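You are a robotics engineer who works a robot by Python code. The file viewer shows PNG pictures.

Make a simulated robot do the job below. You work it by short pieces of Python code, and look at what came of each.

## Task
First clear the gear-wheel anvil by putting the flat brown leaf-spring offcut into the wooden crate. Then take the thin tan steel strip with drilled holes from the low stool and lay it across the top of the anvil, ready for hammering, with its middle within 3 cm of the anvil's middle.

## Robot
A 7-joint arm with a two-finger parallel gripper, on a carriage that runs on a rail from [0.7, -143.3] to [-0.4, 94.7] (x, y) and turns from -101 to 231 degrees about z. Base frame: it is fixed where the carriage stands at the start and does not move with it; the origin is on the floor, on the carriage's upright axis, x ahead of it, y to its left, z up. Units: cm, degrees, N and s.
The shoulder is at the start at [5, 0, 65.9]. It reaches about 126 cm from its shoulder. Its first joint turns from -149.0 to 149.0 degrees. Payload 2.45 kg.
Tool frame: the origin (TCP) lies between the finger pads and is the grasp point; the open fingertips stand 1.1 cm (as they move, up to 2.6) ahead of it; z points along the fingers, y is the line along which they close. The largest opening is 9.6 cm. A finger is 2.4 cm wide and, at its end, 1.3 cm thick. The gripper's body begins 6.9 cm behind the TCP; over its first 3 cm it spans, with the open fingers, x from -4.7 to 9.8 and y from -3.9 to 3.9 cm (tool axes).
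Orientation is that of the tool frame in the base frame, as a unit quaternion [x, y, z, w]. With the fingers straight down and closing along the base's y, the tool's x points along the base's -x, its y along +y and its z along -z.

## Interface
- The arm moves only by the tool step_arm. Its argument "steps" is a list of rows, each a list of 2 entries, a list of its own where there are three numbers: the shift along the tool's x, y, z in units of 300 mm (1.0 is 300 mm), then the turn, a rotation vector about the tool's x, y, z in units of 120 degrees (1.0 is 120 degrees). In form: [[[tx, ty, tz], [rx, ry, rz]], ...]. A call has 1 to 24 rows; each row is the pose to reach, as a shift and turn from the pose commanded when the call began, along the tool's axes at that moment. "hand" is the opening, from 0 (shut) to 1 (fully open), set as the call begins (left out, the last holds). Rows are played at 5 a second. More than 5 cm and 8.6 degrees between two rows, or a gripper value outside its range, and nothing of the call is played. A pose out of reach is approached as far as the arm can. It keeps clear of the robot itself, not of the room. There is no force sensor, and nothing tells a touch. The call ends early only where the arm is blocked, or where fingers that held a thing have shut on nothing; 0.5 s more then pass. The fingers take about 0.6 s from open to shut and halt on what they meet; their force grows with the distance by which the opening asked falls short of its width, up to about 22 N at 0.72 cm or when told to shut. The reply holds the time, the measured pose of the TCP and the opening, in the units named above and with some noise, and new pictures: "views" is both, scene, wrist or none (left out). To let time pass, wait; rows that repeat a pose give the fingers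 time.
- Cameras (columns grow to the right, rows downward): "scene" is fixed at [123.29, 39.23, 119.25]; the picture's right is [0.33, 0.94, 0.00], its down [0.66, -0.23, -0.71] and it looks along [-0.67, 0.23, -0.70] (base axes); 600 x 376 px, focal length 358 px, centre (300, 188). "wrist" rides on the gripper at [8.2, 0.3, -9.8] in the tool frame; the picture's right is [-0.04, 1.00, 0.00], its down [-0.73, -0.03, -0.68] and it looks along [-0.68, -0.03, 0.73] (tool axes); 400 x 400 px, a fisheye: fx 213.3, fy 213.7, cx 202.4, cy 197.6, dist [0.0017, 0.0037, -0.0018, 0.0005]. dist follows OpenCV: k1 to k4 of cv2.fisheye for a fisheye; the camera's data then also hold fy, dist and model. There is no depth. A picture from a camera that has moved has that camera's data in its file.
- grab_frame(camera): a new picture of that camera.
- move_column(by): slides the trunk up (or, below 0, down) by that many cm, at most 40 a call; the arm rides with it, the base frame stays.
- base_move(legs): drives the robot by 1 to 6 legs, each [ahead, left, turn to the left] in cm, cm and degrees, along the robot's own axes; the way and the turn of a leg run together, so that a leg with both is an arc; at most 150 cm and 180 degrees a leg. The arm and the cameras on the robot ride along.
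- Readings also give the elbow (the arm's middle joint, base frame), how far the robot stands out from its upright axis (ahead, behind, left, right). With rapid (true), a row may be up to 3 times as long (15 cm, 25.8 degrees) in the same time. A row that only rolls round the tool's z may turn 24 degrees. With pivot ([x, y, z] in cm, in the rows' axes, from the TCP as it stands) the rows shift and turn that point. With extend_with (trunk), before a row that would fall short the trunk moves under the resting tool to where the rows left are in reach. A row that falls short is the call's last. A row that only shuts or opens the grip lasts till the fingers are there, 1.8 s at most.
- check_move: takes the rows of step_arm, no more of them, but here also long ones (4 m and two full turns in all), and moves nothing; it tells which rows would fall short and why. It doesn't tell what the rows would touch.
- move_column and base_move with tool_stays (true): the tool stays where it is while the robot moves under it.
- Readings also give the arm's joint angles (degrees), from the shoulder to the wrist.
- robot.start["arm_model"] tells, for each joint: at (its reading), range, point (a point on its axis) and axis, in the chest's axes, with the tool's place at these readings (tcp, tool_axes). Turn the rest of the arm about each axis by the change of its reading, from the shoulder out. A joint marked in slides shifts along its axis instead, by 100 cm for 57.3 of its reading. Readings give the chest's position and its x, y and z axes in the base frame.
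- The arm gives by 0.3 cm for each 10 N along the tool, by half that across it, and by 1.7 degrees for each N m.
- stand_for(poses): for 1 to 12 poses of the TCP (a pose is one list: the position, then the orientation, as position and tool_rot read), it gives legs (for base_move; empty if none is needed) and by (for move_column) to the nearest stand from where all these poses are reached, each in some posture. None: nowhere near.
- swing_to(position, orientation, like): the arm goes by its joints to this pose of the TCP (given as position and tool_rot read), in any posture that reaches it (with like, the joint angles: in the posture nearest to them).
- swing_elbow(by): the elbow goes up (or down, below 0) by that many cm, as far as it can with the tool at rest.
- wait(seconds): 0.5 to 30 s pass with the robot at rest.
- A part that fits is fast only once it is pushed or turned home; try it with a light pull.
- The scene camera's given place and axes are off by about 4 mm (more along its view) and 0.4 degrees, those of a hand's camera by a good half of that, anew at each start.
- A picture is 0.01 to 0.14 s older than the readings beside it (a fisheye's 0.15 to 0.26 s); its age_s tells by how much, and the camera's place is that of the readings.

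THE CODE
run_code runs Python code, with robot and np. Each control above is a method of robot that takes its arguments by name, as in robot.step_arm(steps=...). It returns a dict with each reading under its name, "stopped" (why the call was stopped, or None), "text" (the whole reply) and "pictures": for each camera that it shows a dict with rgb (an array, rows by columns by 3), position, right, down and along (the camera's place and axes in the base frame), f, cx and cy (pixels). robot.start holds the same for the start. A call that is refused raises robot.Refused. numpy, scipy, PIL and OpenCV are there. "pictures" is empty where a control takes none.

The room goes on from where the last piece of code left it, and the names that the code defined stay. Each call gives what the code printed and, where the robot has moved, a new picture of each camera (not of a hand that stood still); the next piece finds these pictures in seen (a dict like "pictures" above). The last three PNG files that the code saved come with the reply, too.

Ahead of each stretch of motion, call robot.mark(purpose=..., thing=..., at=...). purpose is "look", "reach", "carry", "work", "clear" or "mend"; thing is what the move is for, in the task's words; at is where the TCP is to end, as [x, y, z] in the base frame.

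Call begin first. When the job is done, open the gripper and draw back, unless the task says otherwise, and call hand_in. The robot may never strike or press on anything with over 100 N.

Request:
begin()

```text
The code runs in /workdir/runs/start0.
time_s: 0.0
position: [70.83, 27.91, 36.65]
tool_rot: [0.0, 1.0, 0.0, 0.0]
width: 9.62
joint angles: [-23.0, 83.9, 8.0, 6.9, 0.0, -83.9, 23.0]
elbow: [61.73, 24.07, 59.02]
trunk travel left (down, up): [-16.4, 54.6]
robot x, y, heading: [-0.27, 0.25, 0.1]
stands out: [75.7, 26.7, 115.7, 164.4]
chest position: [-0.04, 0.02, 65.85]
chest axes: [[1.0, 0.0, 0.0], [0.0, 1.0, 0.0], [0.0, 0.0, 1.0]]
at 0 s; pictures: scene, wrist
```

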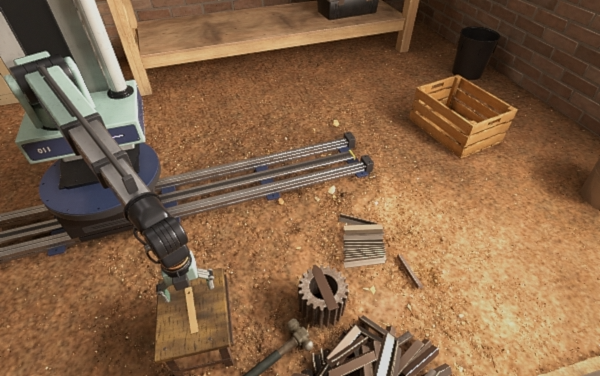

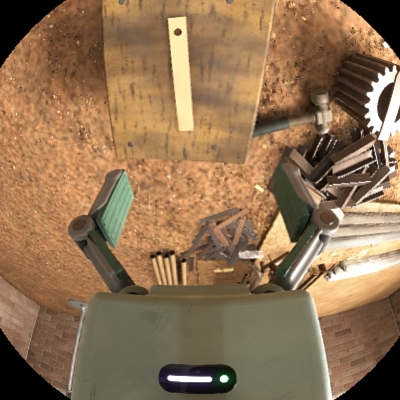

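```python
import numpy as np, cv2
from PIL import Image
s=robot.start
print(s.keys())
for k,v in s.items():
    if k!='pictures': print(k,v)
for c,p in s['pictures'].items():
    print(c,{k:v for k,v in p.items() if k!='rgb'})
sc=s['pictures']['scene']; wr=s['pictures']['wrist']
Image.fromarray(sc['rgb']).resize((1800,1128),Image.LANCZOS).save('a.png')
Image.fromarray(wr['rgb']).resize((1200,1200),Image.LANCZOS).save('b.png')
```

```text
dict_keys(['stopped', 'text', 'time_s', 'position', 'tool_rot', 'width', 'joint angles', 'elbow', 'trunk travel left (down, up)', 'robot x, y, heading', 'stands out', 'chest position', 'chest axes', 'pictures', 'arm_model'])
stopped None
text time_s: 0.0
position: [70.83, 27.91, 36.65]
tool_rot: [0.0, 1.0, 0.0, 0.0]
width: 9.62
joint angles: [-23.0, 83.9, 8.0, 6.9, 0.0, -83.9, 23.0]
elbow: [61.73, 24.07, 59.02]
trunk travel left (down, up): [-16.4, 54.6]
robot x, y, heading: [-0.27, 0.25, 0.1]
stands out: [75.7, 26.7, 115.7, 164.4]
chest position: [-0.04, 0.02, 65.85]
chest axes: [[1.0, 0.0, 0.0], [0.0, 1.0, 0.0], [0.0, 0.0, 1.0]]
time_s 0.0
position [70.83, 27.91, 36.65]
tool_rot [0.0, 1.0, 0.0, 0.0]
width 9.62
joint angles [-23.0, 83.9, 8.0, 6.9, 0.0, -83.9, 23.0]
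elbow [61.73, 24.07, 59.02]
trunk travel left (down, up) [-16.4, 54.6]
robot x, y, heading [-0.27, 0.25, 0.1]
stands out [75.7, 26.7, 115.7, 164.4]
chest position [-0.04, 0.02, 65.85]
chest axes [[1.0, 0.0, 0.0], [0.0, 1.0, 0.0], [0.0, 0.0, 1.0]]
arm_model {'at': [-22.99, 83.92, 7.99, 6.85, 0.0, -83.92, 22.99], 'range': [[-147.0, 147.0], [38.0, 138.0], [0.0, 17.0], [0.0, 17.0], [-164.0, 164.0], [-115.0, 115.0], [-172.0, 172.0]], 'point': [[5.0, 0.0, -13.0], [5.0, 0.0, 0.0], [48.89, 18.62, -5.08], [61.67, 24.04, -6.55], [61.67, 24.04, -6.55], [70.82, 27.93, -7.61], [70.83, 27.93, -14.11]], 'axis': [[0.0, 0.0, -1.0], [0.3906, -0.9206, 0.0], [0.9154, 0.3884, -0.1059], [0.9154, 0.3884, -0.1059], [0.9154, 0.3884, -0.1059], [0.3906, -0.9206, 0.0001], [0.0001, 0.0, -1.0]], 'slides': [False, False, True, True, False, False, False], 'tcp': [70.83, 27.93, -29.27], 'tool_axes': [[-1.0, -0.0001, -0.0001], [-0.0001, 1.0, 0.0], [0.0001, 0.0, -1.0]]}
scene {'position': array([123.29,  39.23, 119.25]), 'right': array([0.3287, 0.9444, 0.    ]), 'down': array([ 0.6628, -0.2307, -0.7123]), 'along': array([-0.6728,  0.2342, -0.7018]), 'f': 358.2, 'cx': 300.0, 'cy': 188.0, 'age_s': 0.054}
wrist {'position': array([62.52, 28.24, 46.26]), 'right': array([ 0.0393,  0.9992, -0.001 ]), 'down': array([ 0.7349, -0.0281,  0.6775]), 'along': array([ 0.677 , -0.0274, -0.7355]), 'f': 213.3, 'cx': 202.4, 'cy': 197.6, 'fy': 213.7, 'dist': array([ 0.0017,  0.0037, -0.0018,  0.0005]), 'model': 'fisheye', 'age_s': 0.188}
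at 0 s; pictures: a.png, b.png
```

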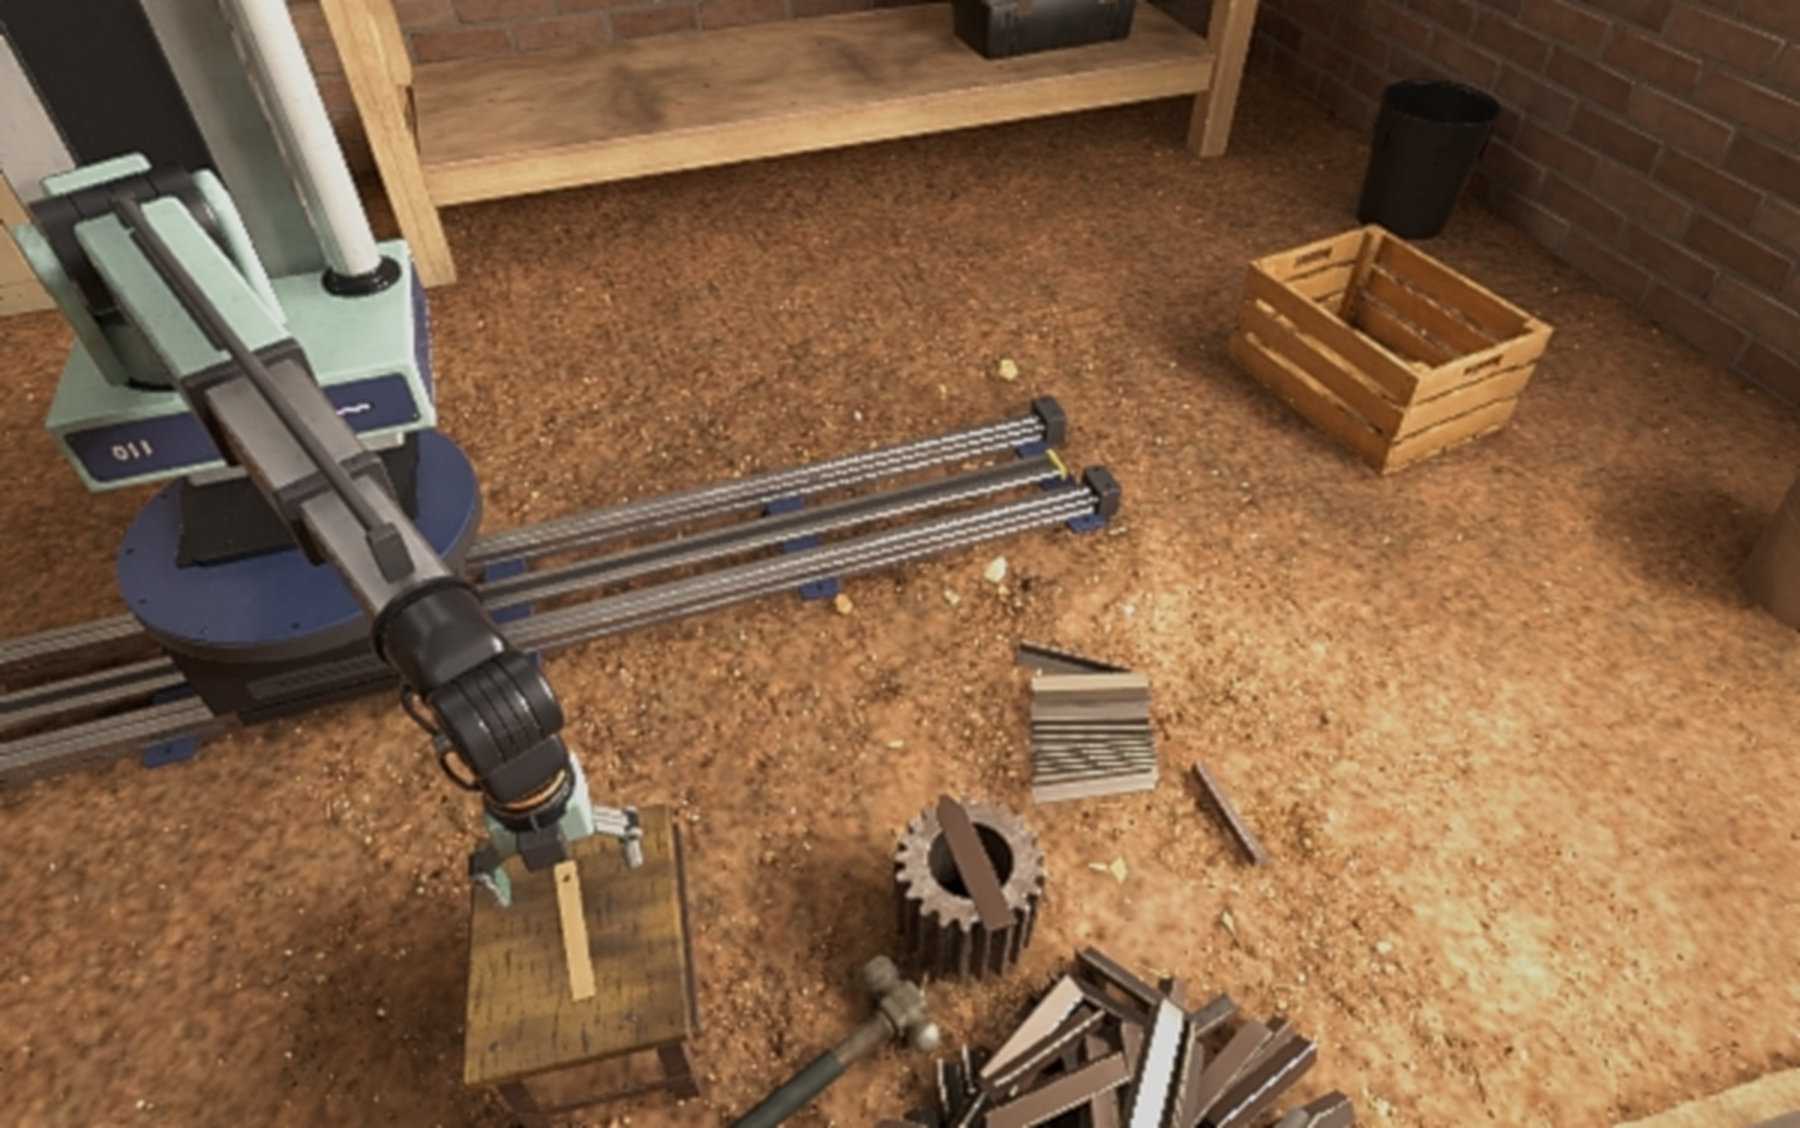

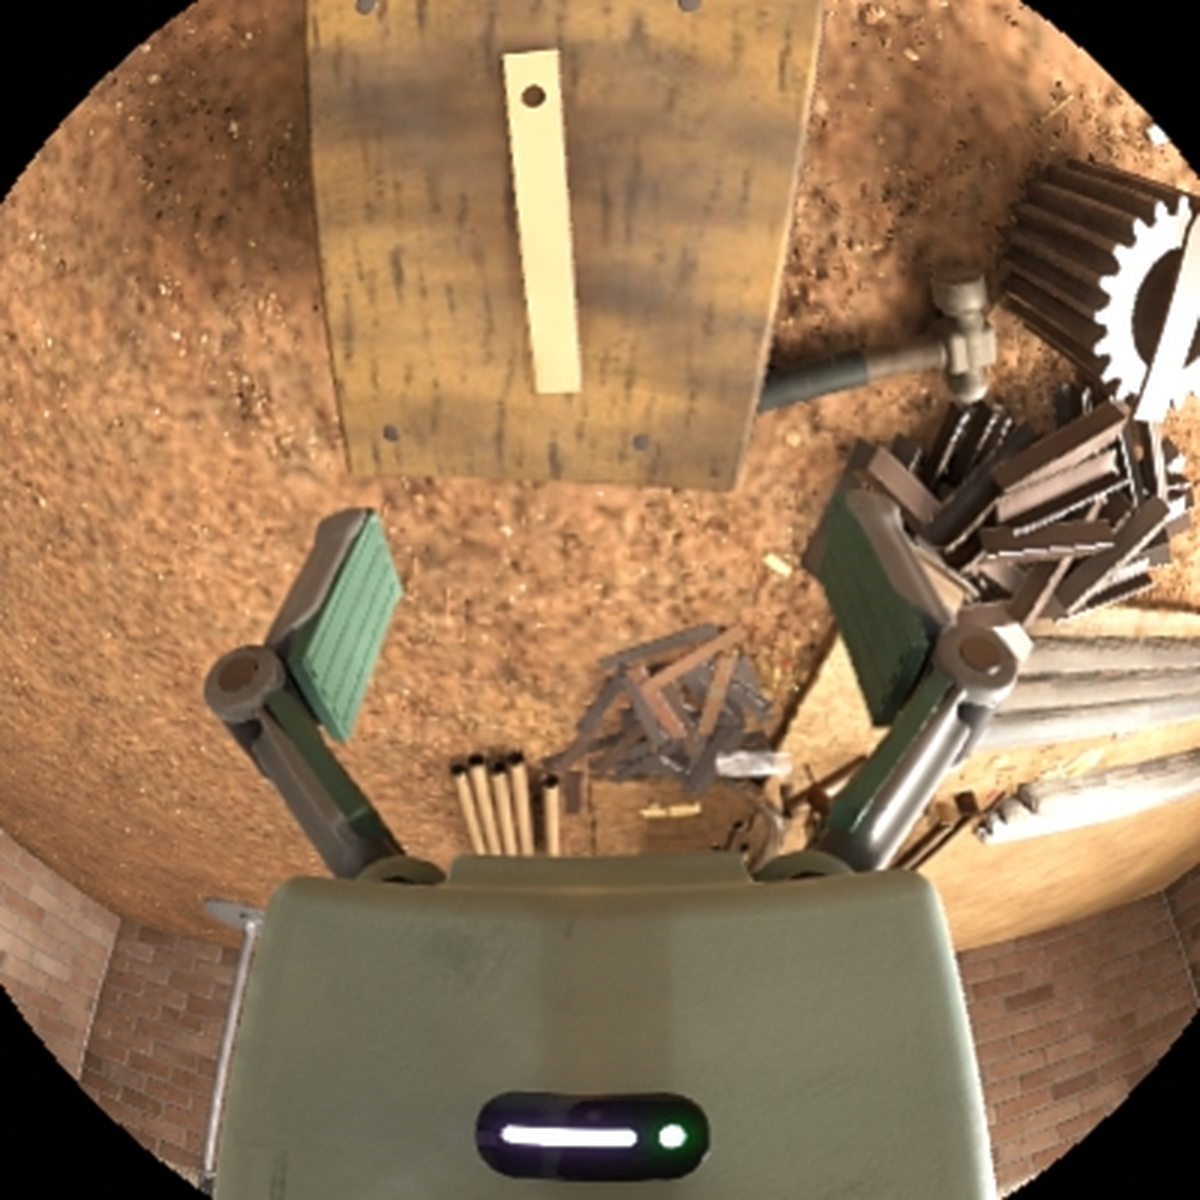

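```python
from scipy.spatial.transform import Rotation as R
def ray(p,u,v):
    fy=p.get('fy',p['f'])
    x=(u-p['cx'])/p['f']; y=(v-p['cy'])/fy
    if p.get('model')=='fisheye':
        td=np.hypot(x,y); k=p['dist']; t=td
        for _ in range(20):
            t=td/(1+k[0]*t**2+k[1]*t**4+k[2]*t**6+k[3]*t**8)
        d=np.array([x/max(td,1e-9)*np.sin(t),y/max(td,1e-9)*np.sin(t),np.cos(t)])
    else: d=np.array([x,y,1.])
    d=d[0]*np.array(p['right'])+d[1]*np.array(p['down'])+d[2]*np.array(p['along'])
    return np.array(p['position'],float), d/np.linalg.norm(d)
def proj(p,X):
    d=np.array(X,float)-p['position']
    x,y,z=d@p['right'],d@p['down'],d@p['along']
    fy=p.get('fy',p['f'])
    if p.get('model')=='fisheye':
        r=np.hypot(x,y); t=np.arctan2(r,z); k=p['dist']
        td=t*(1+k[0]*t**2+k[1]*t**4+k[2]*t**6+k[3]*t**8)
        return np.array([p['cx']+p['f']*td*x/r,p['cy']+fy*td*y/r]).T
    return np.array([p['cx']+p['f']*x/z,p['cy']+fy*y/z]).T
def onz(p,u,v,z):
    o,d=ray(p,u,v); return o+d*(z-o[2])/d[2]
def tri(*obs):
    A=np.zeros((3,3));b=np.zeros(3);rs=[]
    for p,u,v in obs:
        o,d=ray(p,u,v);M=np.eye(3)-np.outer(d,d);A+=M;b+=M@o;rs.append((o,M))
    X=np.linalg.solve(A,b)
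    return X.round(2),[round(float(np.linalg.norm(M@(X-o))),2) for o,M in rs]
def avg(cam,n=8):
    fs=[robot.grab_frame(camera=cam)['pictures'][cam] for _ in range(n)]
    p=dict(fs[-1]); p['rgb']=np.mean([f['rgb'].astype(float) for f in fs],0).round().astype(np.uint8)
    for k in ['position','right','down','along']: p[k]=np.mean([f[k] for f in fs],0)
    return p
def crop(p,x0,y0,x1,y1,name,k=None,pts=None,grid=10):
    k=k or int(1100/max(x1-x0,y1-y0))
    im=cv2.resize(p['rgb'][y0:y1,x0:x1],None,fx=k,fy=k,interpolation=cv2.INTER_CUBIC).copy()
    f=lambda u,v:(int(round((u-x0+.5)*k-.5)),int(round((v-y0+.5)*k-.5)))
    for u in range((x0//grid+1)*grid,x1,grid):
        a=f(u,y0)[0]; cv2.line(im,(a,0),(a,10),(0,255,255),1); cv2.putText(im,str(u),(a-12,24),0,.4,(0,255,255),1)
    for v in range((y0//grid+1)*grid,y1,grid):
        a=f(x0,v)[1]; cv2.line(im,(0,a),(10,a),(0,255,255),1); cv2.putText(im,str(v),(12,a+4),0,.4,(0,255,255),1)
    if pts is not None:
        for u,v in pts: cv2.circle(im,f(u,v),2,(0,255,0),-1)
    Image.fromarray(im).save(name); print(name,'k',k,'origin',x0,y0)
S0=avg('scene');W0=avg('wrist')
crop(S0,285,255,360,330,'a.png'); crop(W0,325,45,400,150,'b.png'); crop(S0,145,255,245,376,'c.png')
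```

```text
a.png k 14 origin 285 255
b.png k 10 origin 325 45
c.png k 9 origin 145 255
at 0 s; pictures: a.png, b.png, c.png
```

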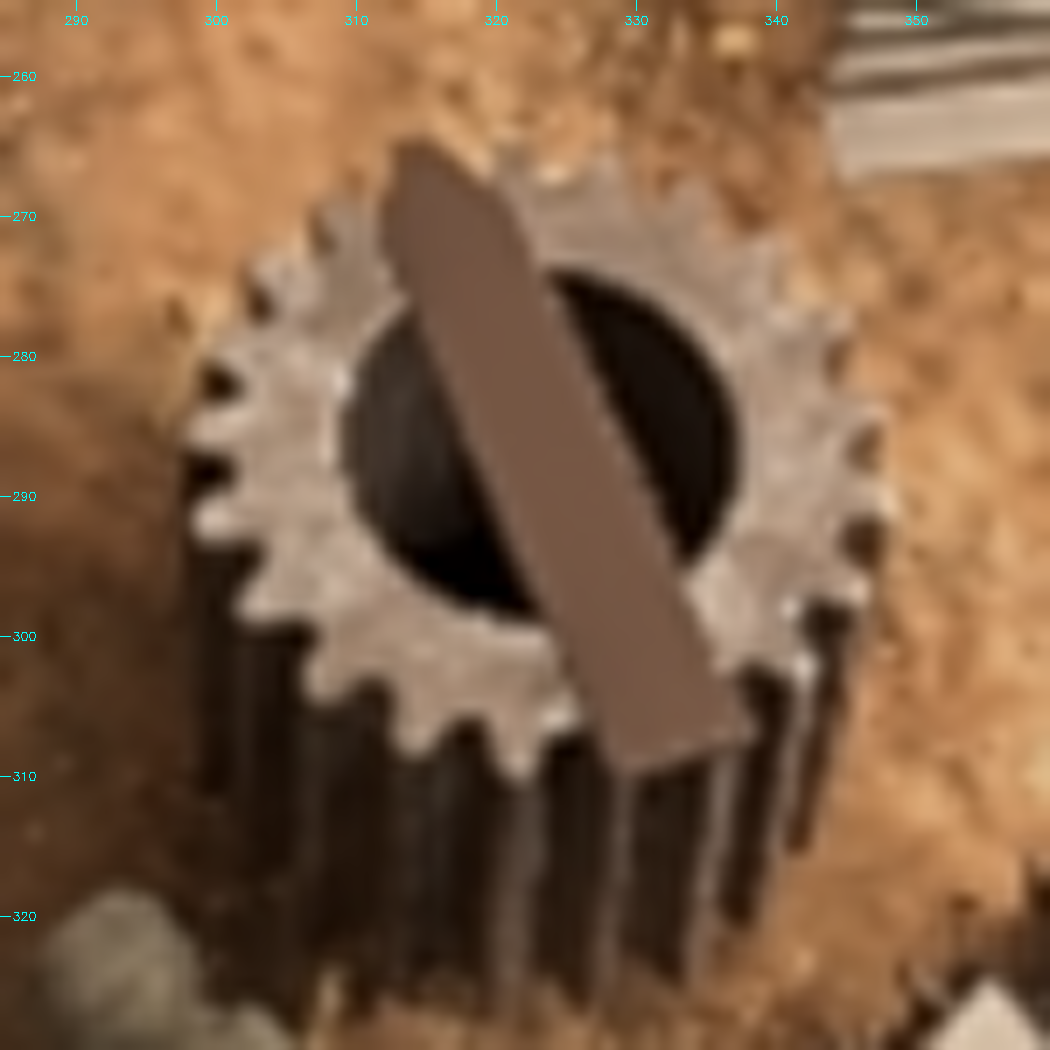

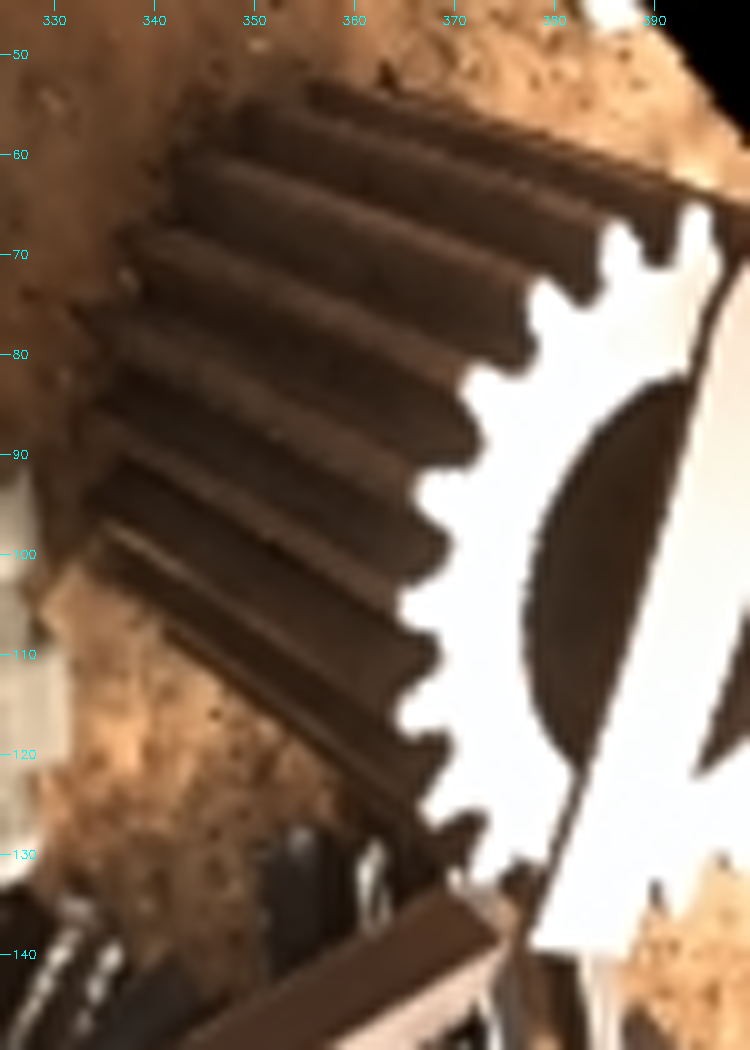

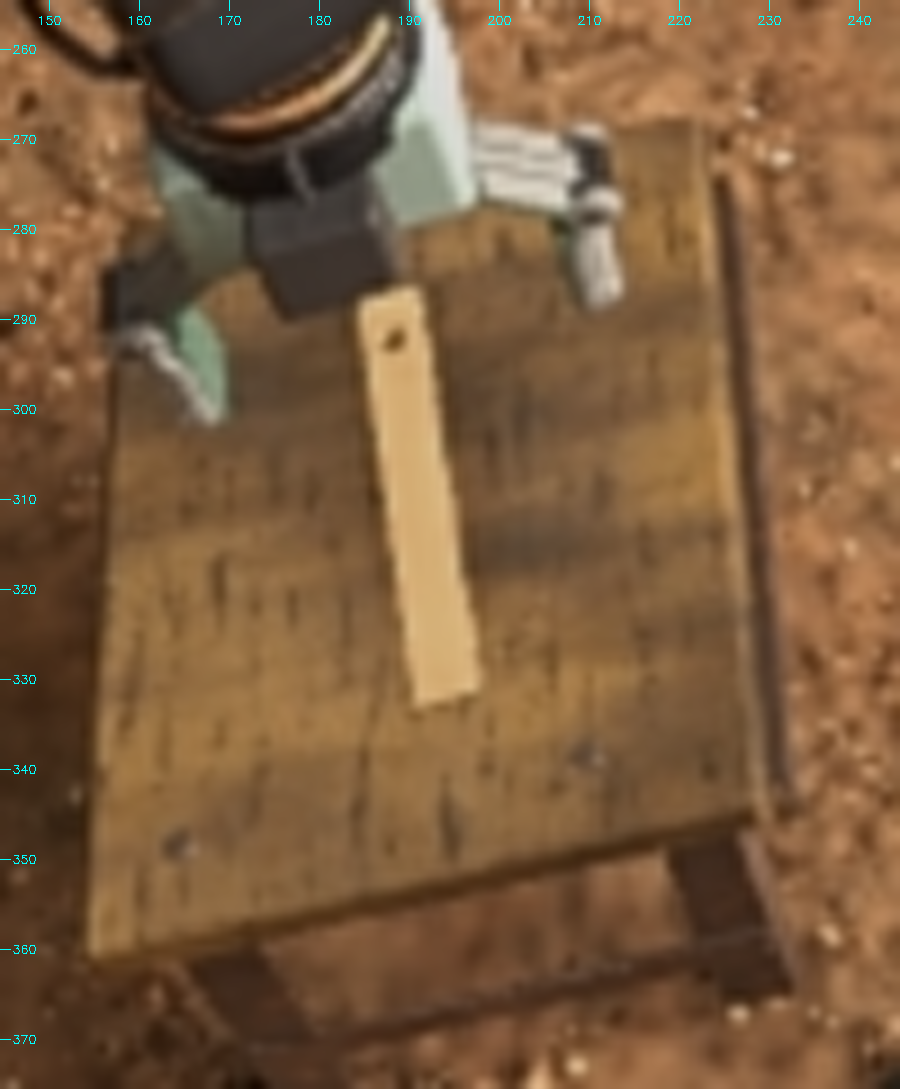

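```python
crop(W0,150,5,215,140,'a.png',k=8); crop(S0,400,65,530,170,'b.png')
w=lambda x,y:((x+.5)/3-.5,(y+.5)/3-.5)
c=lambda x,y:(145+(x+.5)/9-.5,255+(y+.5)/9-.5)
for n,a,b in [('hole',c(394,340),w(533,95)),('c1',c(358,297),w(504,55)),('c2',c(419,285),w(557,50)),('c3',c(416,708),w(537,392)),('c4',c(481,692),w(580,391)),('nail1',c(178,845),w(391,433)),('nail2',c(586,756),w(641,442)),('st1',c(90,957),w(350,473)),('st2',c(757,803),w(735,489))]:
    print(n,tri((S0,*a),(W0,*b)))
a_=lambda x,y:(285+(x+.5)/14-.5,255+(y+.5)/14-.5)
b_=lambda x,y:(325+(x+.5)/10-.5,45+(y+.5)/10-.5)
print(tri((S0,*a_(615,775)),(W0,*b_(530,947))),tri((S0,*a_(758,733)),(W0,*b_(627,955))))
for z in [14,16,18,20,22]:
    print(z,[onz(S0,*a_(*q),z).round(1) for q in [(540,445),(342,440),(738,450),(415,140),(615,775),(758,733)]])
print(onz(S0,*a_(515,1020),0))
for q in [(1230,352),(1385,472),(1510,425)]: print(onz(S0,*w(*q),0))
for z in [15,18,20,22,25]:
    print(z,[onz(S0,*w(*q),z).round(1) for q in [(1252,263),(1418,379),(1553,328),(1372,225)]])
```

```text
a.png k 8 origin 150 5
b.png k 8 origin 400 65
hole (array([61.6 , 25.75, 22.91]), [0.02, 0.02])
c1 (array([60.12, 24.96, 23.67]), [0.06, 0.06])
c2 (array([60.07, 26.74, 23.27]), [0.06, 0.06])
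c3 (array([73.62, 24.76, 21.69]), [0.04, 0.04])
c4 (array([73.72, 26.62, 21.58]), [0.03, 0.03])
nail1 (array([75.29, 17.63, 21.2 ]), [0.19, 0.19])
nail2 (array([76.53, 29.23, 21.11]), [0.11, 0.11])
st1 (array([77.51, 14.8 , 20.71]), [0.13, 0.13])
st2 (array([79.46, 33.81, 20.64]), [0.14, 0.14])
(array([76.9 , 64.46, 14.14]), [0.61, 0.61]) (array([76.88, 67.98, 13.86]), [0.56, 0.56])
14 [array([68.2, 66.4, 14. ]), array([66.6, 62.1, 14. ]), array([69.8, 70.7, 14. ]), array([59.4, 66.6, 14. ]), array([76.3, 65. , 14. ]), array([76.5, 68.4, 14. ])]
16 [array([69.2, 65.9, 16. ]), array([67.6, 61.7, 16. ]), array([70.9, 70.1, 16. ]), array([60.6, 66.1, 16. ]), array([77.2, 64.5, 16. ]), array([77.4, 67.8, 16. ])]
18 [array([70.3, 65.4, 18. ]), array([68.7, 61.2, 18. ]), array([71.9, 69.5, 18. ]), array([61.9, 65.6, 18. ]), array([78.1, 64. , 18. ]), array([78.3, 67.2, 18. ])]
20 [array([71.3, 64.9, 20. ]), array([69.8, 60.8, 20. ]), array([72.9, 68.9, 20. ]), array([63.1, 65.1, 20. ]), array([79. , 63.5, 20. ]), array([79.1, 66.7, 20. ])]
22 [array([72.4, 64.4, 22. ]), array([70.9, 60.4, 22. ]), array([73.9, 68.3, 22. ]), array([64.3, 64.5, 22. ]), array([79.9, 63. , 22. ]), array([80. , 66.1, 22. ])]
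[75.13795807 63.66952877  0.        ]
[-26.36277856 160.27807811   0.        ]
[ 14.85188886 165.81372793   0.        ]
[ 11.11514493 195.77597403   0.        ]
15 [array([-32.9, 165.5,  15. ]), array([  9.9, 170.5,  15. ]), array([  4.7, 203.5,  15. ]), array([-38.3, 197. ,  15. ])]
18 [array([-28.4, 161.9,  18. ]), array([ 13.1, 166.7,  18. ]), array([  8.1, 198.7,  18. ]), array([-33.6, 192.5,  18. ])]
20 [array([-25.4, 159.4,  20. ]), array([ 15.3, 164.2,  20. ]), array([ 10.4, 195.6,  20. ]), array([-30.5, 189.5,  20. ])]
22 [array([-22.4, 157. ,  22. ]), array([ 17.5, 161.7,  22. ]), array([ 12.7, 192.4,  22. ]), array([-27.4, 186.4,  22. ])]
25 [array([-17.9, 153.4,  25. ]), array([ 20.8, 157.9,  25. ]), array([ 16.1, 187.7,  25. ]), array([-22.8, 181.9,  25. ])]
at 0 s; pictures: a.png, b.png
```

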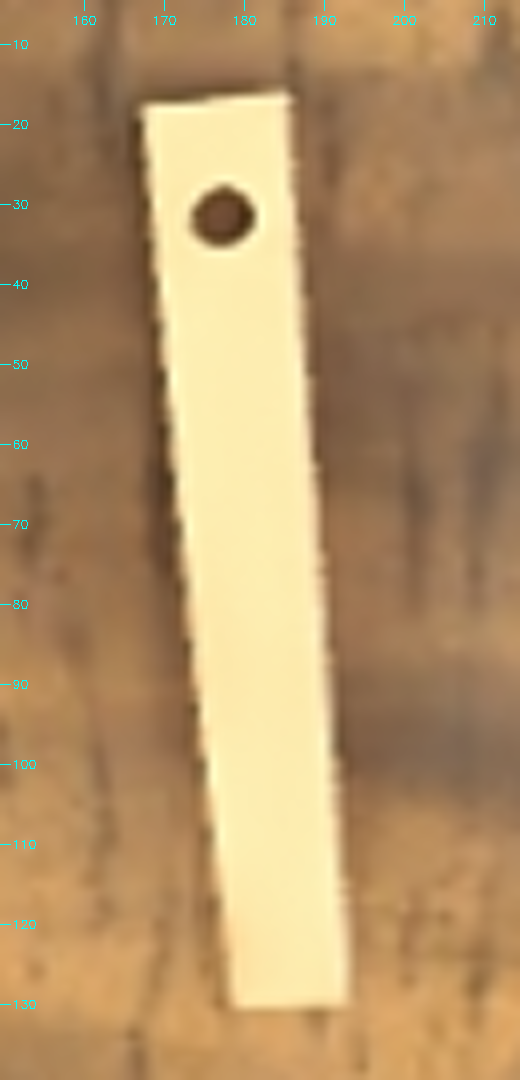

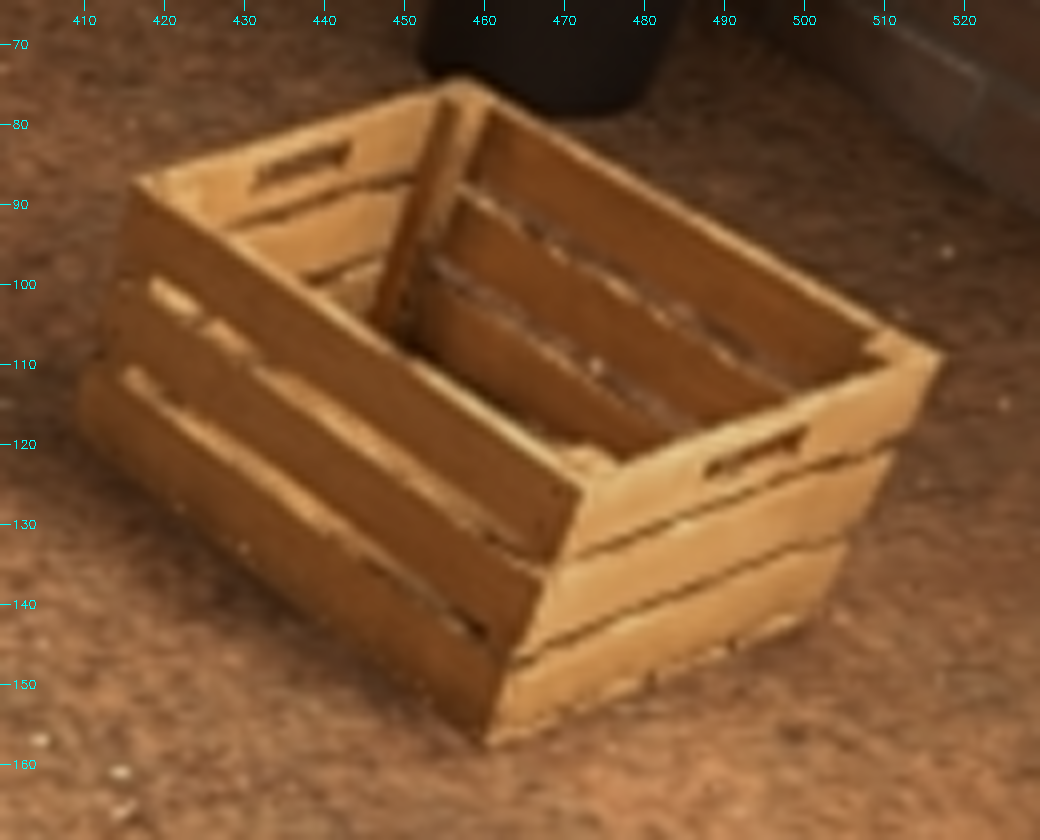

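```python
from scipy.interpolate import PchipInterpolator
from scipy.spatial.transform import Slerp
Rdown=R.from_quat([0,1,0,0])
def Ry(yaw): return R.from_euler('z',yaw,degrees=True)*Rdown
cmd={'p':np.array(s['position'],float),'R':R.from_quat(s['tool_rot'])}
def sync(r):
    cmd['p']=np.array(r['position'],float); cmd['R']=R.from_quat(r['tool_rot'])
def plan(ctrl,Rt=None,vmax=4.5,wmax=7.5,nmin=3):
    # Bezier path from the commanded pose through control points, eased
    P=np.array([cmd['p']]+[np.array(c,float) for c in ctrl]); Rt=cmd['R'] if Rt is None else Rt
    t=np.linspace(0,1,400)[:,None,None]; Q=np.repeat(P[None],400,0)
    while Q.shape[1]>1: Q=Q[:,:-1]*(1-t)+Q[:,1:]*t
    Q=Q[:,0]; L=np.r_[0,np.cumsum(np.linalg.norm(np.diff(Q,axis=0),axis=1))]
    rv=(cmd['R'].inv()*Rt).as_rotvec(degrees=True); ang=np.linalg.norm(rv)
    for n in range(nmin,40):
        v=np.minimum(1,np.minimum(np.arange(1,n+1),np.arange(n,0,-1))/3.); v=v/v.sum()
        if v.max()*L[-1]<=vmax and v.max()*ang<=wmax: break
    f=np.cumsum(v); rows=[];pts=[]
    for a in f:
        p=np.array([np.interp(a*L[-1],L,Q[:,i]) for i in range(3)]); pts.append(p)
        rows.append([(cmd['R'].inv().apply(p-cmd['p'])/30).tolist(),(rv*a/120).tolist()])
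    return rows,np.array(pts),Rt
def go(ctrl,Rt=None,hand=None,**kw):
    rows,pts,Rt=plan(ctrl,Rt,**kw)
    a=dict(steps=rows)
    if hand is not None: a['hand']=hand
    r=robot.step_arm(**a)
    if r['stopped']: sync(r)
    else: cmd['p']=pts[-1]; cmd['R']=Rt
    print(len(rows),'rows; cmd',cmd['p'].round(2)); print(r['text']); return r
ctrl=[(70,48,37),(68.8,65.8,36),(68.8,65.8,26)]
rows,pts,_=plan(ctrl,Ry(0)); print(pts.round(1)); print(robot.check_move(steps=rows)['text'])
robot.mark(purpose='reach',thing='flat brown leaf-spring offcut',at=[68.8,65.8,16.5])
r=go(ctrl,Ry(0),hand=0.62)
W1=avg('wrist');S1=avg('scene')
crop(W1,0,0,400,400,'a.png',k=3,grid=20)
```

```text
[[70.8 29.3 36.7]
 [70.6 32.2 36.7]
 [70.5 36.4 36.7]
 [70.2 40.7 36.6]
 [70.  44.9 36.4]
 [69.8 49.2 36. ]
 [69.6 53.4 35.4]
 [69.3 57.5 34.4]
 [69.1 61.4 32.8]
 [68.9 64.6 30. ]
 [68.8 65.7 27.4]
 [68.8 65.8 26. ]]
every row is in reach
12 rows; cmd [68.8 65.8 26. ]
time_s: 2.9
position: [68.78, 65.86, 25.85]
tool_rot: [0.0, 1.0, 0.0, 0.0]
width: 5.98
joint angles: [-45.9, 78.7, 14.1, 13.1, 0.0, -78.8, 46.0]
elbow: [61.86, 58.84, 49.26]
joints allow a turn about the tool's z of: [120.0, -210.0]
trunk travel left (down, up): [-16.4, 54.6]
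robot x, y, heading: [-0.27, 0.25, 0.1]
stands out: [74.0, 26.7, 115.7, 164.4]
chest position: [-0.04, 0.02, 65.85]
chest axes: [[1.0, 0.0, 0.0], [0.0, 1.0, 0.0], [0.0, 0.0, 1.0]]
a.png k 3 origin 0 0
at 3 s; pictures: scene, wrist, a.png
```

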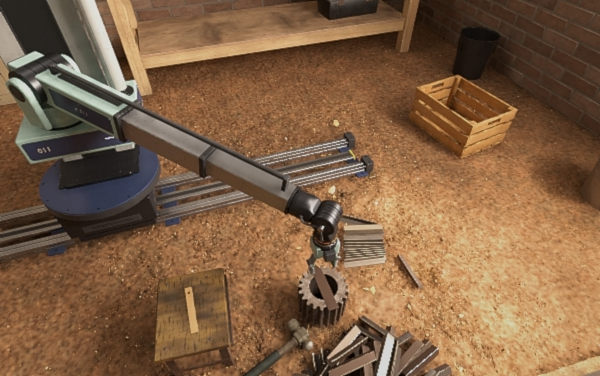

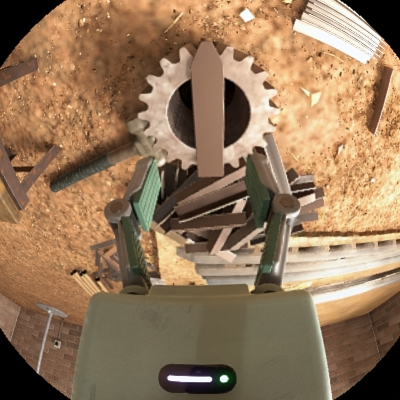

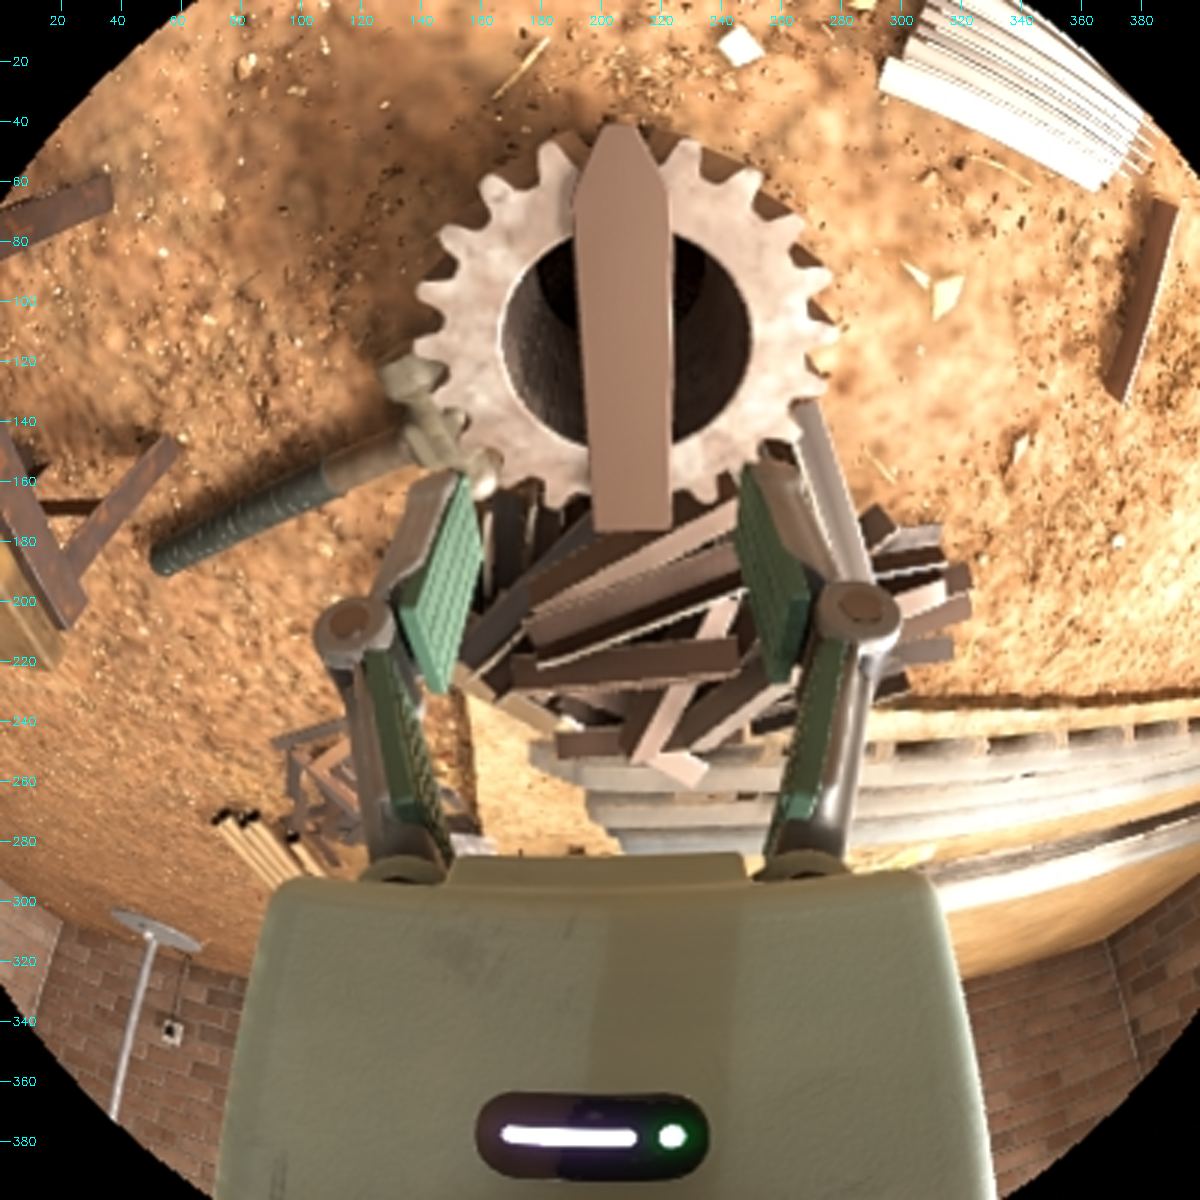

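```python
crop(W1,130,30,290,190,'a.png',k=7)
crop(S1,145,255,245,376,'b.png')
crop(S1,290,225,360,295,'c.png')
print(tri((W1,*w(594,531)),(W0,*b_(530,947))),tri((W1,*w(670,528)),(W0,*b_(627,955))))
print(tri((W1,*w(594,531)),(S0,*a_(615,775))),tri((W1,*w(670,528)),(S0,*a_(758,733))),tri((W1,*w(620,125)),(S0,*a_(415,140))))
t0=[(695,203),(618,220),(540,280),(465,370),(415,487),(398,605),(397,717),(421,815)]
t1=[(547,142),(487,180),(443,233),(418,290),(414,348)]
for q in t0:
    X=onz(W0,*b_(*q),14.0); print(X.round(2),((proj(W1,X)+.5)*3).round(0),((proj(S0,X)+.5-[285,255])*14).round(0))
```

```text
a.png k 7 origin 130 30
b.png k 9 origin 145 255
c.png k 15 origin 290 225
(array([77.59, 64.89, 13.08]), [0.05, 0.05]) (array([77.47, 68.26, 13.09]), [0.0, 0.0])
(array([76.52, 64.91, 14.37]), [0.05, 0.05]) (array([76.59, 68.21, 14.27]), [0.06, 0.06]) (array([60.64, 66.32, 15.89]), [0.2, 0.2])
[61.28 62.61 14.  ] [497. 150.] [287. 249.]
[62.19 60.61 14.  ] [439. 184.] [222. 304.]
[63.81 58.9  14.  ] [397. 236.] [176. 381.]
[65.9  57.51 14.  ] [370. 298.] [148. 474.]
[68.3  56.94 14.  ] [369. 360.] [158. 571.]
[70.6  57.25 14.  ] [389. 413.] [204. 654.]
[72.8  58.01 14.  ] [418. 459.] [268. 730.]
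[74.71 59.44 14.  ] [460. 496.] [358. 786.]
at 3 s; pictures: a.png, b.png, c.png
```

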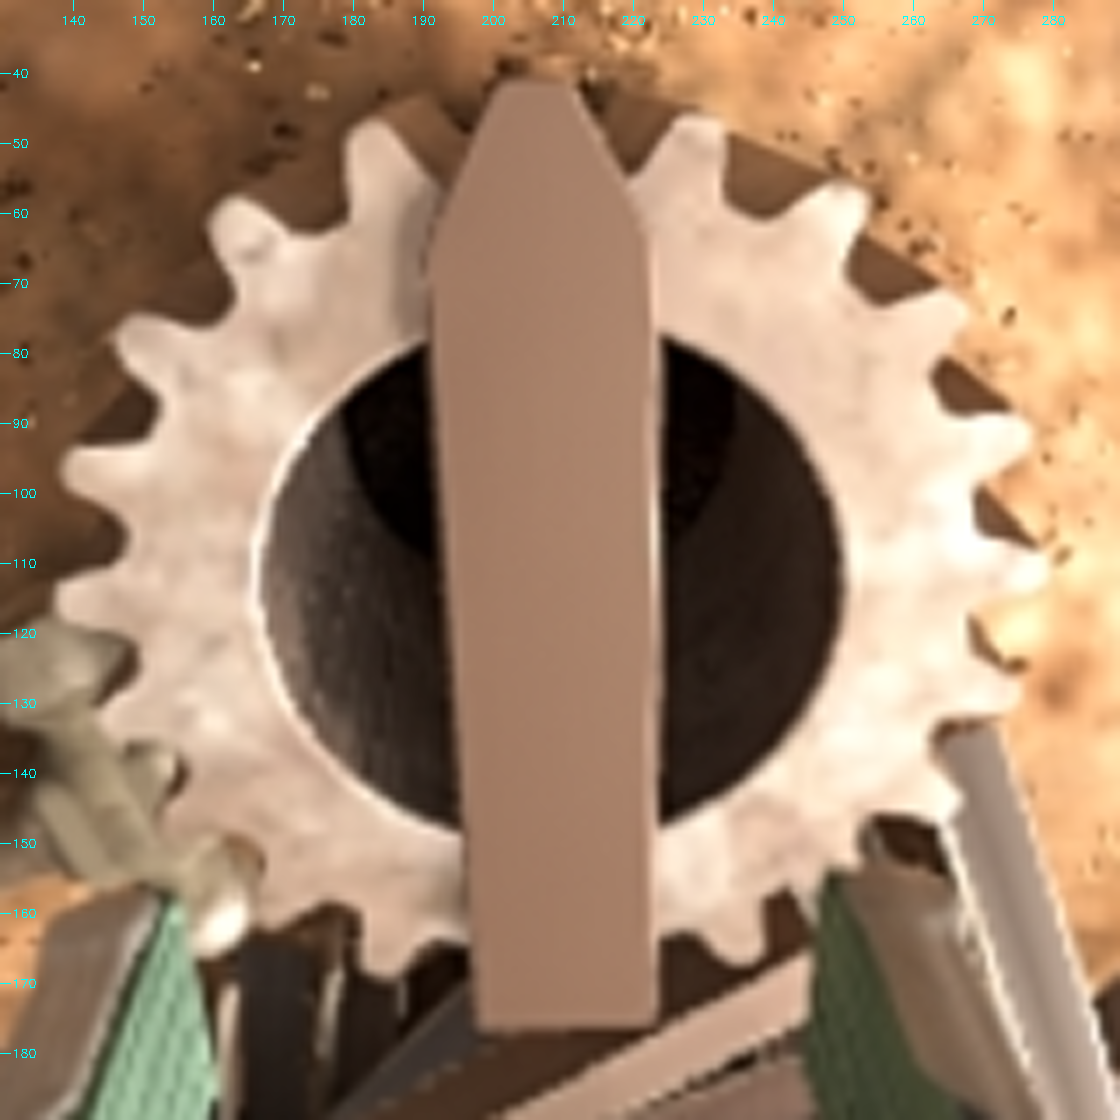

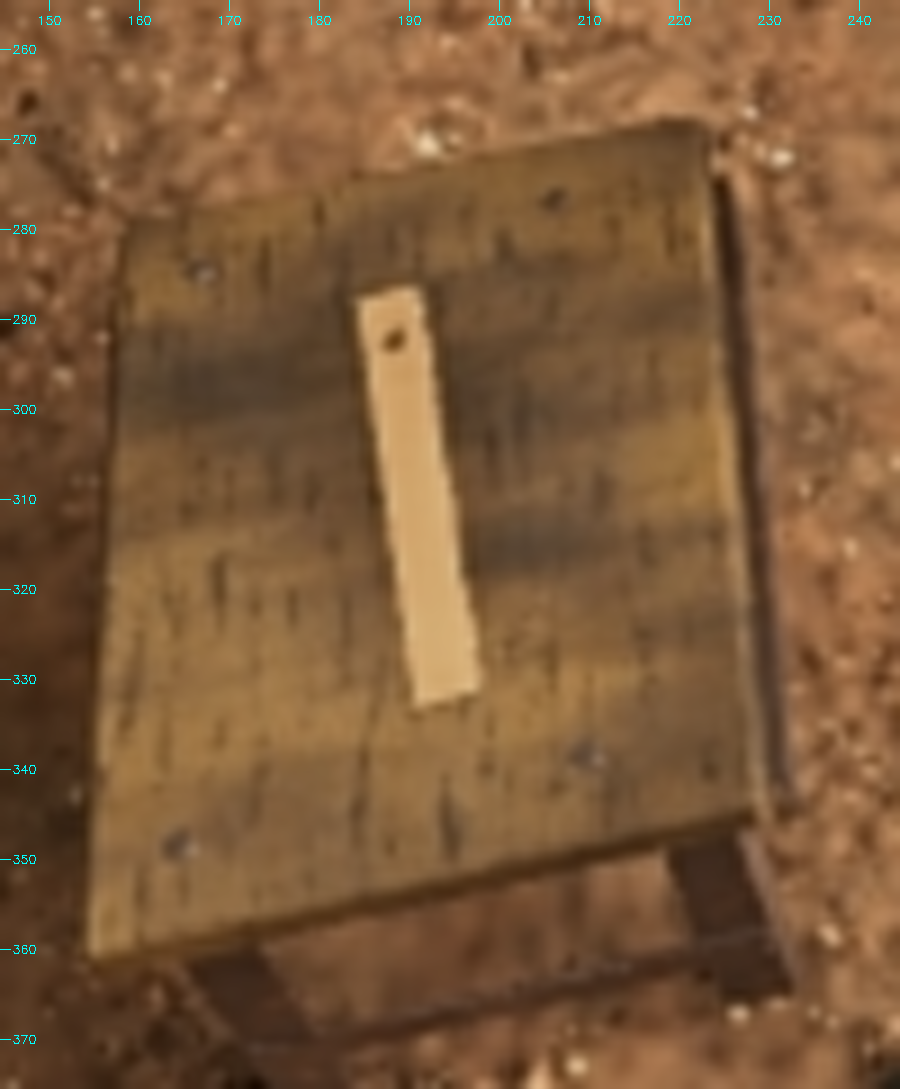

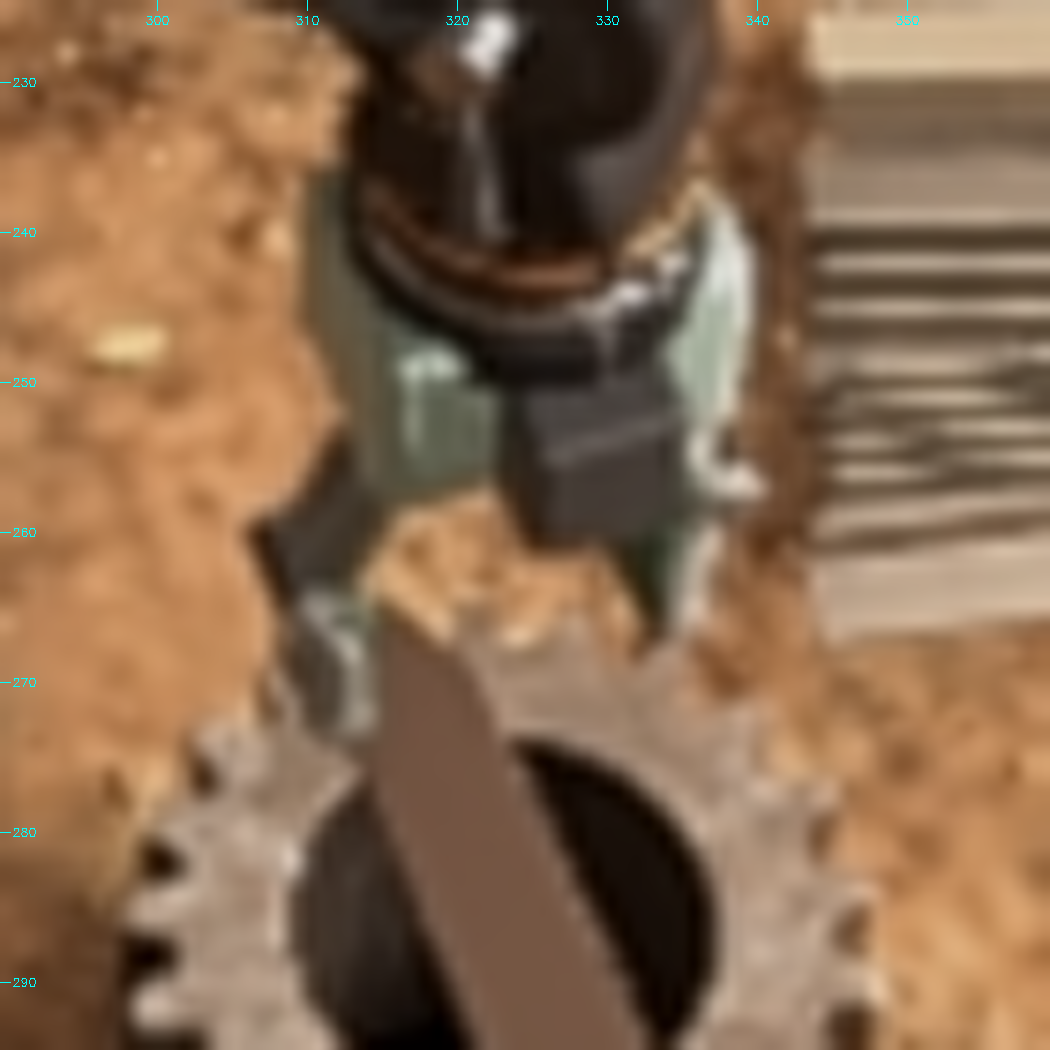

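```python
from scipy.optimize import least_squares
def ortho(p,x0,x1,y0,y1,z,res):
    xs=np.arange(x0,x1,res);ys=np.arange(y0,y1,res)
    G=np.stack(np.meshgrid(xs,ys,indexing='ij'),-1).reshape(-1,2)
    uv=proj(p,np.c_[G,np.full(len(G),z)]).reshape(len(xs),len(ys),2).astype(np.float32)
    return cv2.remap(p['rgb'],uv[...,0],uv[...,1],cv2.INTER_CUBIC)
O=[ortho(p,35,125,-20,110,0,0.2) for p in (W0,W1,S0,S1)]
Image.fromarray(np.vstack([np.hstack(O[:2]),np.hstack(O[2:])])).save('a.png')
def hp(im,s1=1.2,s2=6):
    g=cv2.cvtColor(im,cv2.COLOR_RGB2GRAY).astype(np.float32); return cv2.GaussianBlur(g,(0,0),s1)-cv2.GaussianBlur(g,(0,0),s2)
def matches(pa,pb,box,z,res=0.2,h=20,sr=12,thr=0.7,step=25):
    A=ortho(pa,*box,z,res);B=ortho(pb,*box,z,res);a=hp(A);b=hp(B);out=[]
    for i in range(h+sr,a.shape[0]-h-sr,step):
        for j in range(h+sr,a.shape[1]-h-sr,step):
            if A[i-h-8:i+h+8,j-h-8:j+h+8].astype(int).sum(2).min()<15 or B[i-h-sr:i+h+sr,j-h-sr:j+h+sr].astype(int).sum(2).min()<15: continue
            m=cv2.matchTemplate(b[i-h-sr:i+h+sr+1,j-h-sr:j+h+sr+1],a[i-h:i+h+1,j-h:j+h+1],cv2.TM_CCOEFF_NORMED)
            k,l=np.unravel_index(m.argmax(),m.shape)
            if m[k,l]<thr or k in(0,2*sr) or l in(0,2*sr): continue
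            dk=(m[k-1,l]-m[k+1,l])/(2*(m[k-1,l]-2*m[k,l]+m[k+1,l]));dl=(m[k,l-1]-m[k,l+1])/(2*(m[k,l-1]-2*m[k,l]+m[k,l+1]))
            Xa=np.array([box[0]+i*res,box[2]+j*res,z]);Xb=Xa+[(k+dk-sr)*res,(l+dl-sr)*res,0]
            out.append((proj(pa,Xa),proj(pb,Xb),Xa,Xb-Xa,m[k,l]))
    return out
box=(35,125,-20,110)
M={}
for n,(a,b) in {'W0W1':(W0,W1),'W0S1':(W0,S1),'W1S0':(W1,S0)}.items():
    M[n]=matches(a,b,box,0)
    print(n,len(M[n]))
    for m in M[n]: print('  ',m[2][:2].round(0),m[3][:2].round(2),round(float(m[4]),2))
```

```text
W0W1 35
   [61. 46.] [0.13 0.79] 0.93
   [61. 51.] [0.07 0.64] 0.86
   [66. 46.] [0.01 0.72] 0.88
   [71. 46.] [-0.01  0.68] 0.87
   [76. 46.] [-0.09  0.63] 0.88
   [81. 46.] [-0.35  0.56] 0.79
   [96. 16.] [-0.23  0.84] 0.88
   [96. 21.] [-0.28  1.02] 0.86
   [96. 26.] [-0.32  1.18] 0.88
   [96. 31.] [-0.32  1.1 ] 0.78
   [101.  11.] [-0.32  1.25] 0.81
   [101.  16.] [-0.29  0.97] 0.89
   [101.  21.] [-0.36  1.13] 0.89
   [101.  26.] [-0.33  1.07] 0.88
   [101.  31.] [-0.35  0.94] 0.88
   [106.  11.] [-0.36  1.25] 0.85
   [106.  16.] [-0.33  1.06] 0.91
   [106.  21.] [-0.34  1.07] 0.94
   [106.  26.] [-0.37  1.08] 0.92
   [106.  31.] [-0.35  0.91] 0.88
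   [111.   6.] [-0.37  1.06] 0.83
   [111.  11.] [-0.35  1.13] 0.82
   [111.  16.] [-0.37  1.07] 0.87
   [111.  21.] [-0.38  1.01] 0.95
   [111.  26.] [-0.38  1.04] 0.95
   [111.  31.] [-0.43  0.85] 0.77
   [111.  96.] [ 0.4  -0.75] 0.88
   [111. 101.] [0.35 0.35] 0.85
   [116.   1.] [-0.4  1.2] 0.74
   [116.   6.] [-0.43  1.08] 0.83
   [116.  11.] [-0.52  1.14] 0.83
   [116.  16.] [-0.47  1.1 ] 0.78
   [116.  21.] [-0.47  0.96] 0.86
   [116.  31.] [-0.1  -0.26] 0.82
   [116. 101.] [ 0.66 -0.89] 0.75
W0S1 8
   [56. -4.] [-1.6  -0.32] 0.82
   [56.  1.] [-1.66 -0.27] 0.76
   [61. 46.] [-1.48  0.33] 0.94
   [61. 51.] [-1.57  0.39] 0.91
   [61. 56.] [-1.61  0.22] 0.71
   [66. 46.] [-1.41  0.34] 0.9
   [66. 51.] [-1.4   0.41] 0.72
   [71. 46.] [-1.27  0.28] 0.84
W1S0 24
   [61. 41.] [-1.68 -0.47] 0.9
   [61. 46.] [-1.58 -0.48] 0.94
   [61. 51.] [-1.66 -0.27] 0.85
   [61. 81.] [-1.88  0.68] 0.73
   [61. 86.] [-1.85  0.74] 0.83
   [61. 91.] [-1.88  0.81] 0.72
   [66. 41.] [-1.57 -0.43] 0.91
   [66. 46.] [-1.45 -0.41] 0.9
   [66. 86.] [-1.7   0.62] 0.83
   [66. 91.] [-1.67  0.77] 0.77
   [66. 96.] [-1.64  0.94] 0.71
   [ 66. 101.] [ 2.24 -0.25] 0.7
   [71. 41.] [-1.44 -0.44] 0.82
   [71. 46.] [-1.26 -0.41] 0.88
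   [71. 86.] [-1.62  0.57] 0.87
   [71. 91.] [-1.41  0.81] 0.84
   [71. 96.] [-1.37  0.93] 0.74
   [76. 46.] [-1.29 -0.44] 0.71
   [76. 86.] [-1.3   0.64] 0.95
   [76. 91.] [-1.37  0.64] 0.78
   [81. 91.] [-1.21  0.67] 0.75
   [81. 96.] [-1.18  0.75] 0.72
   [86. 96.] [-1.02  0.84] 0.72
   [ 91. 101.] [-0.76  1.07] 0.75
at 3 s; pictures: a.png
```

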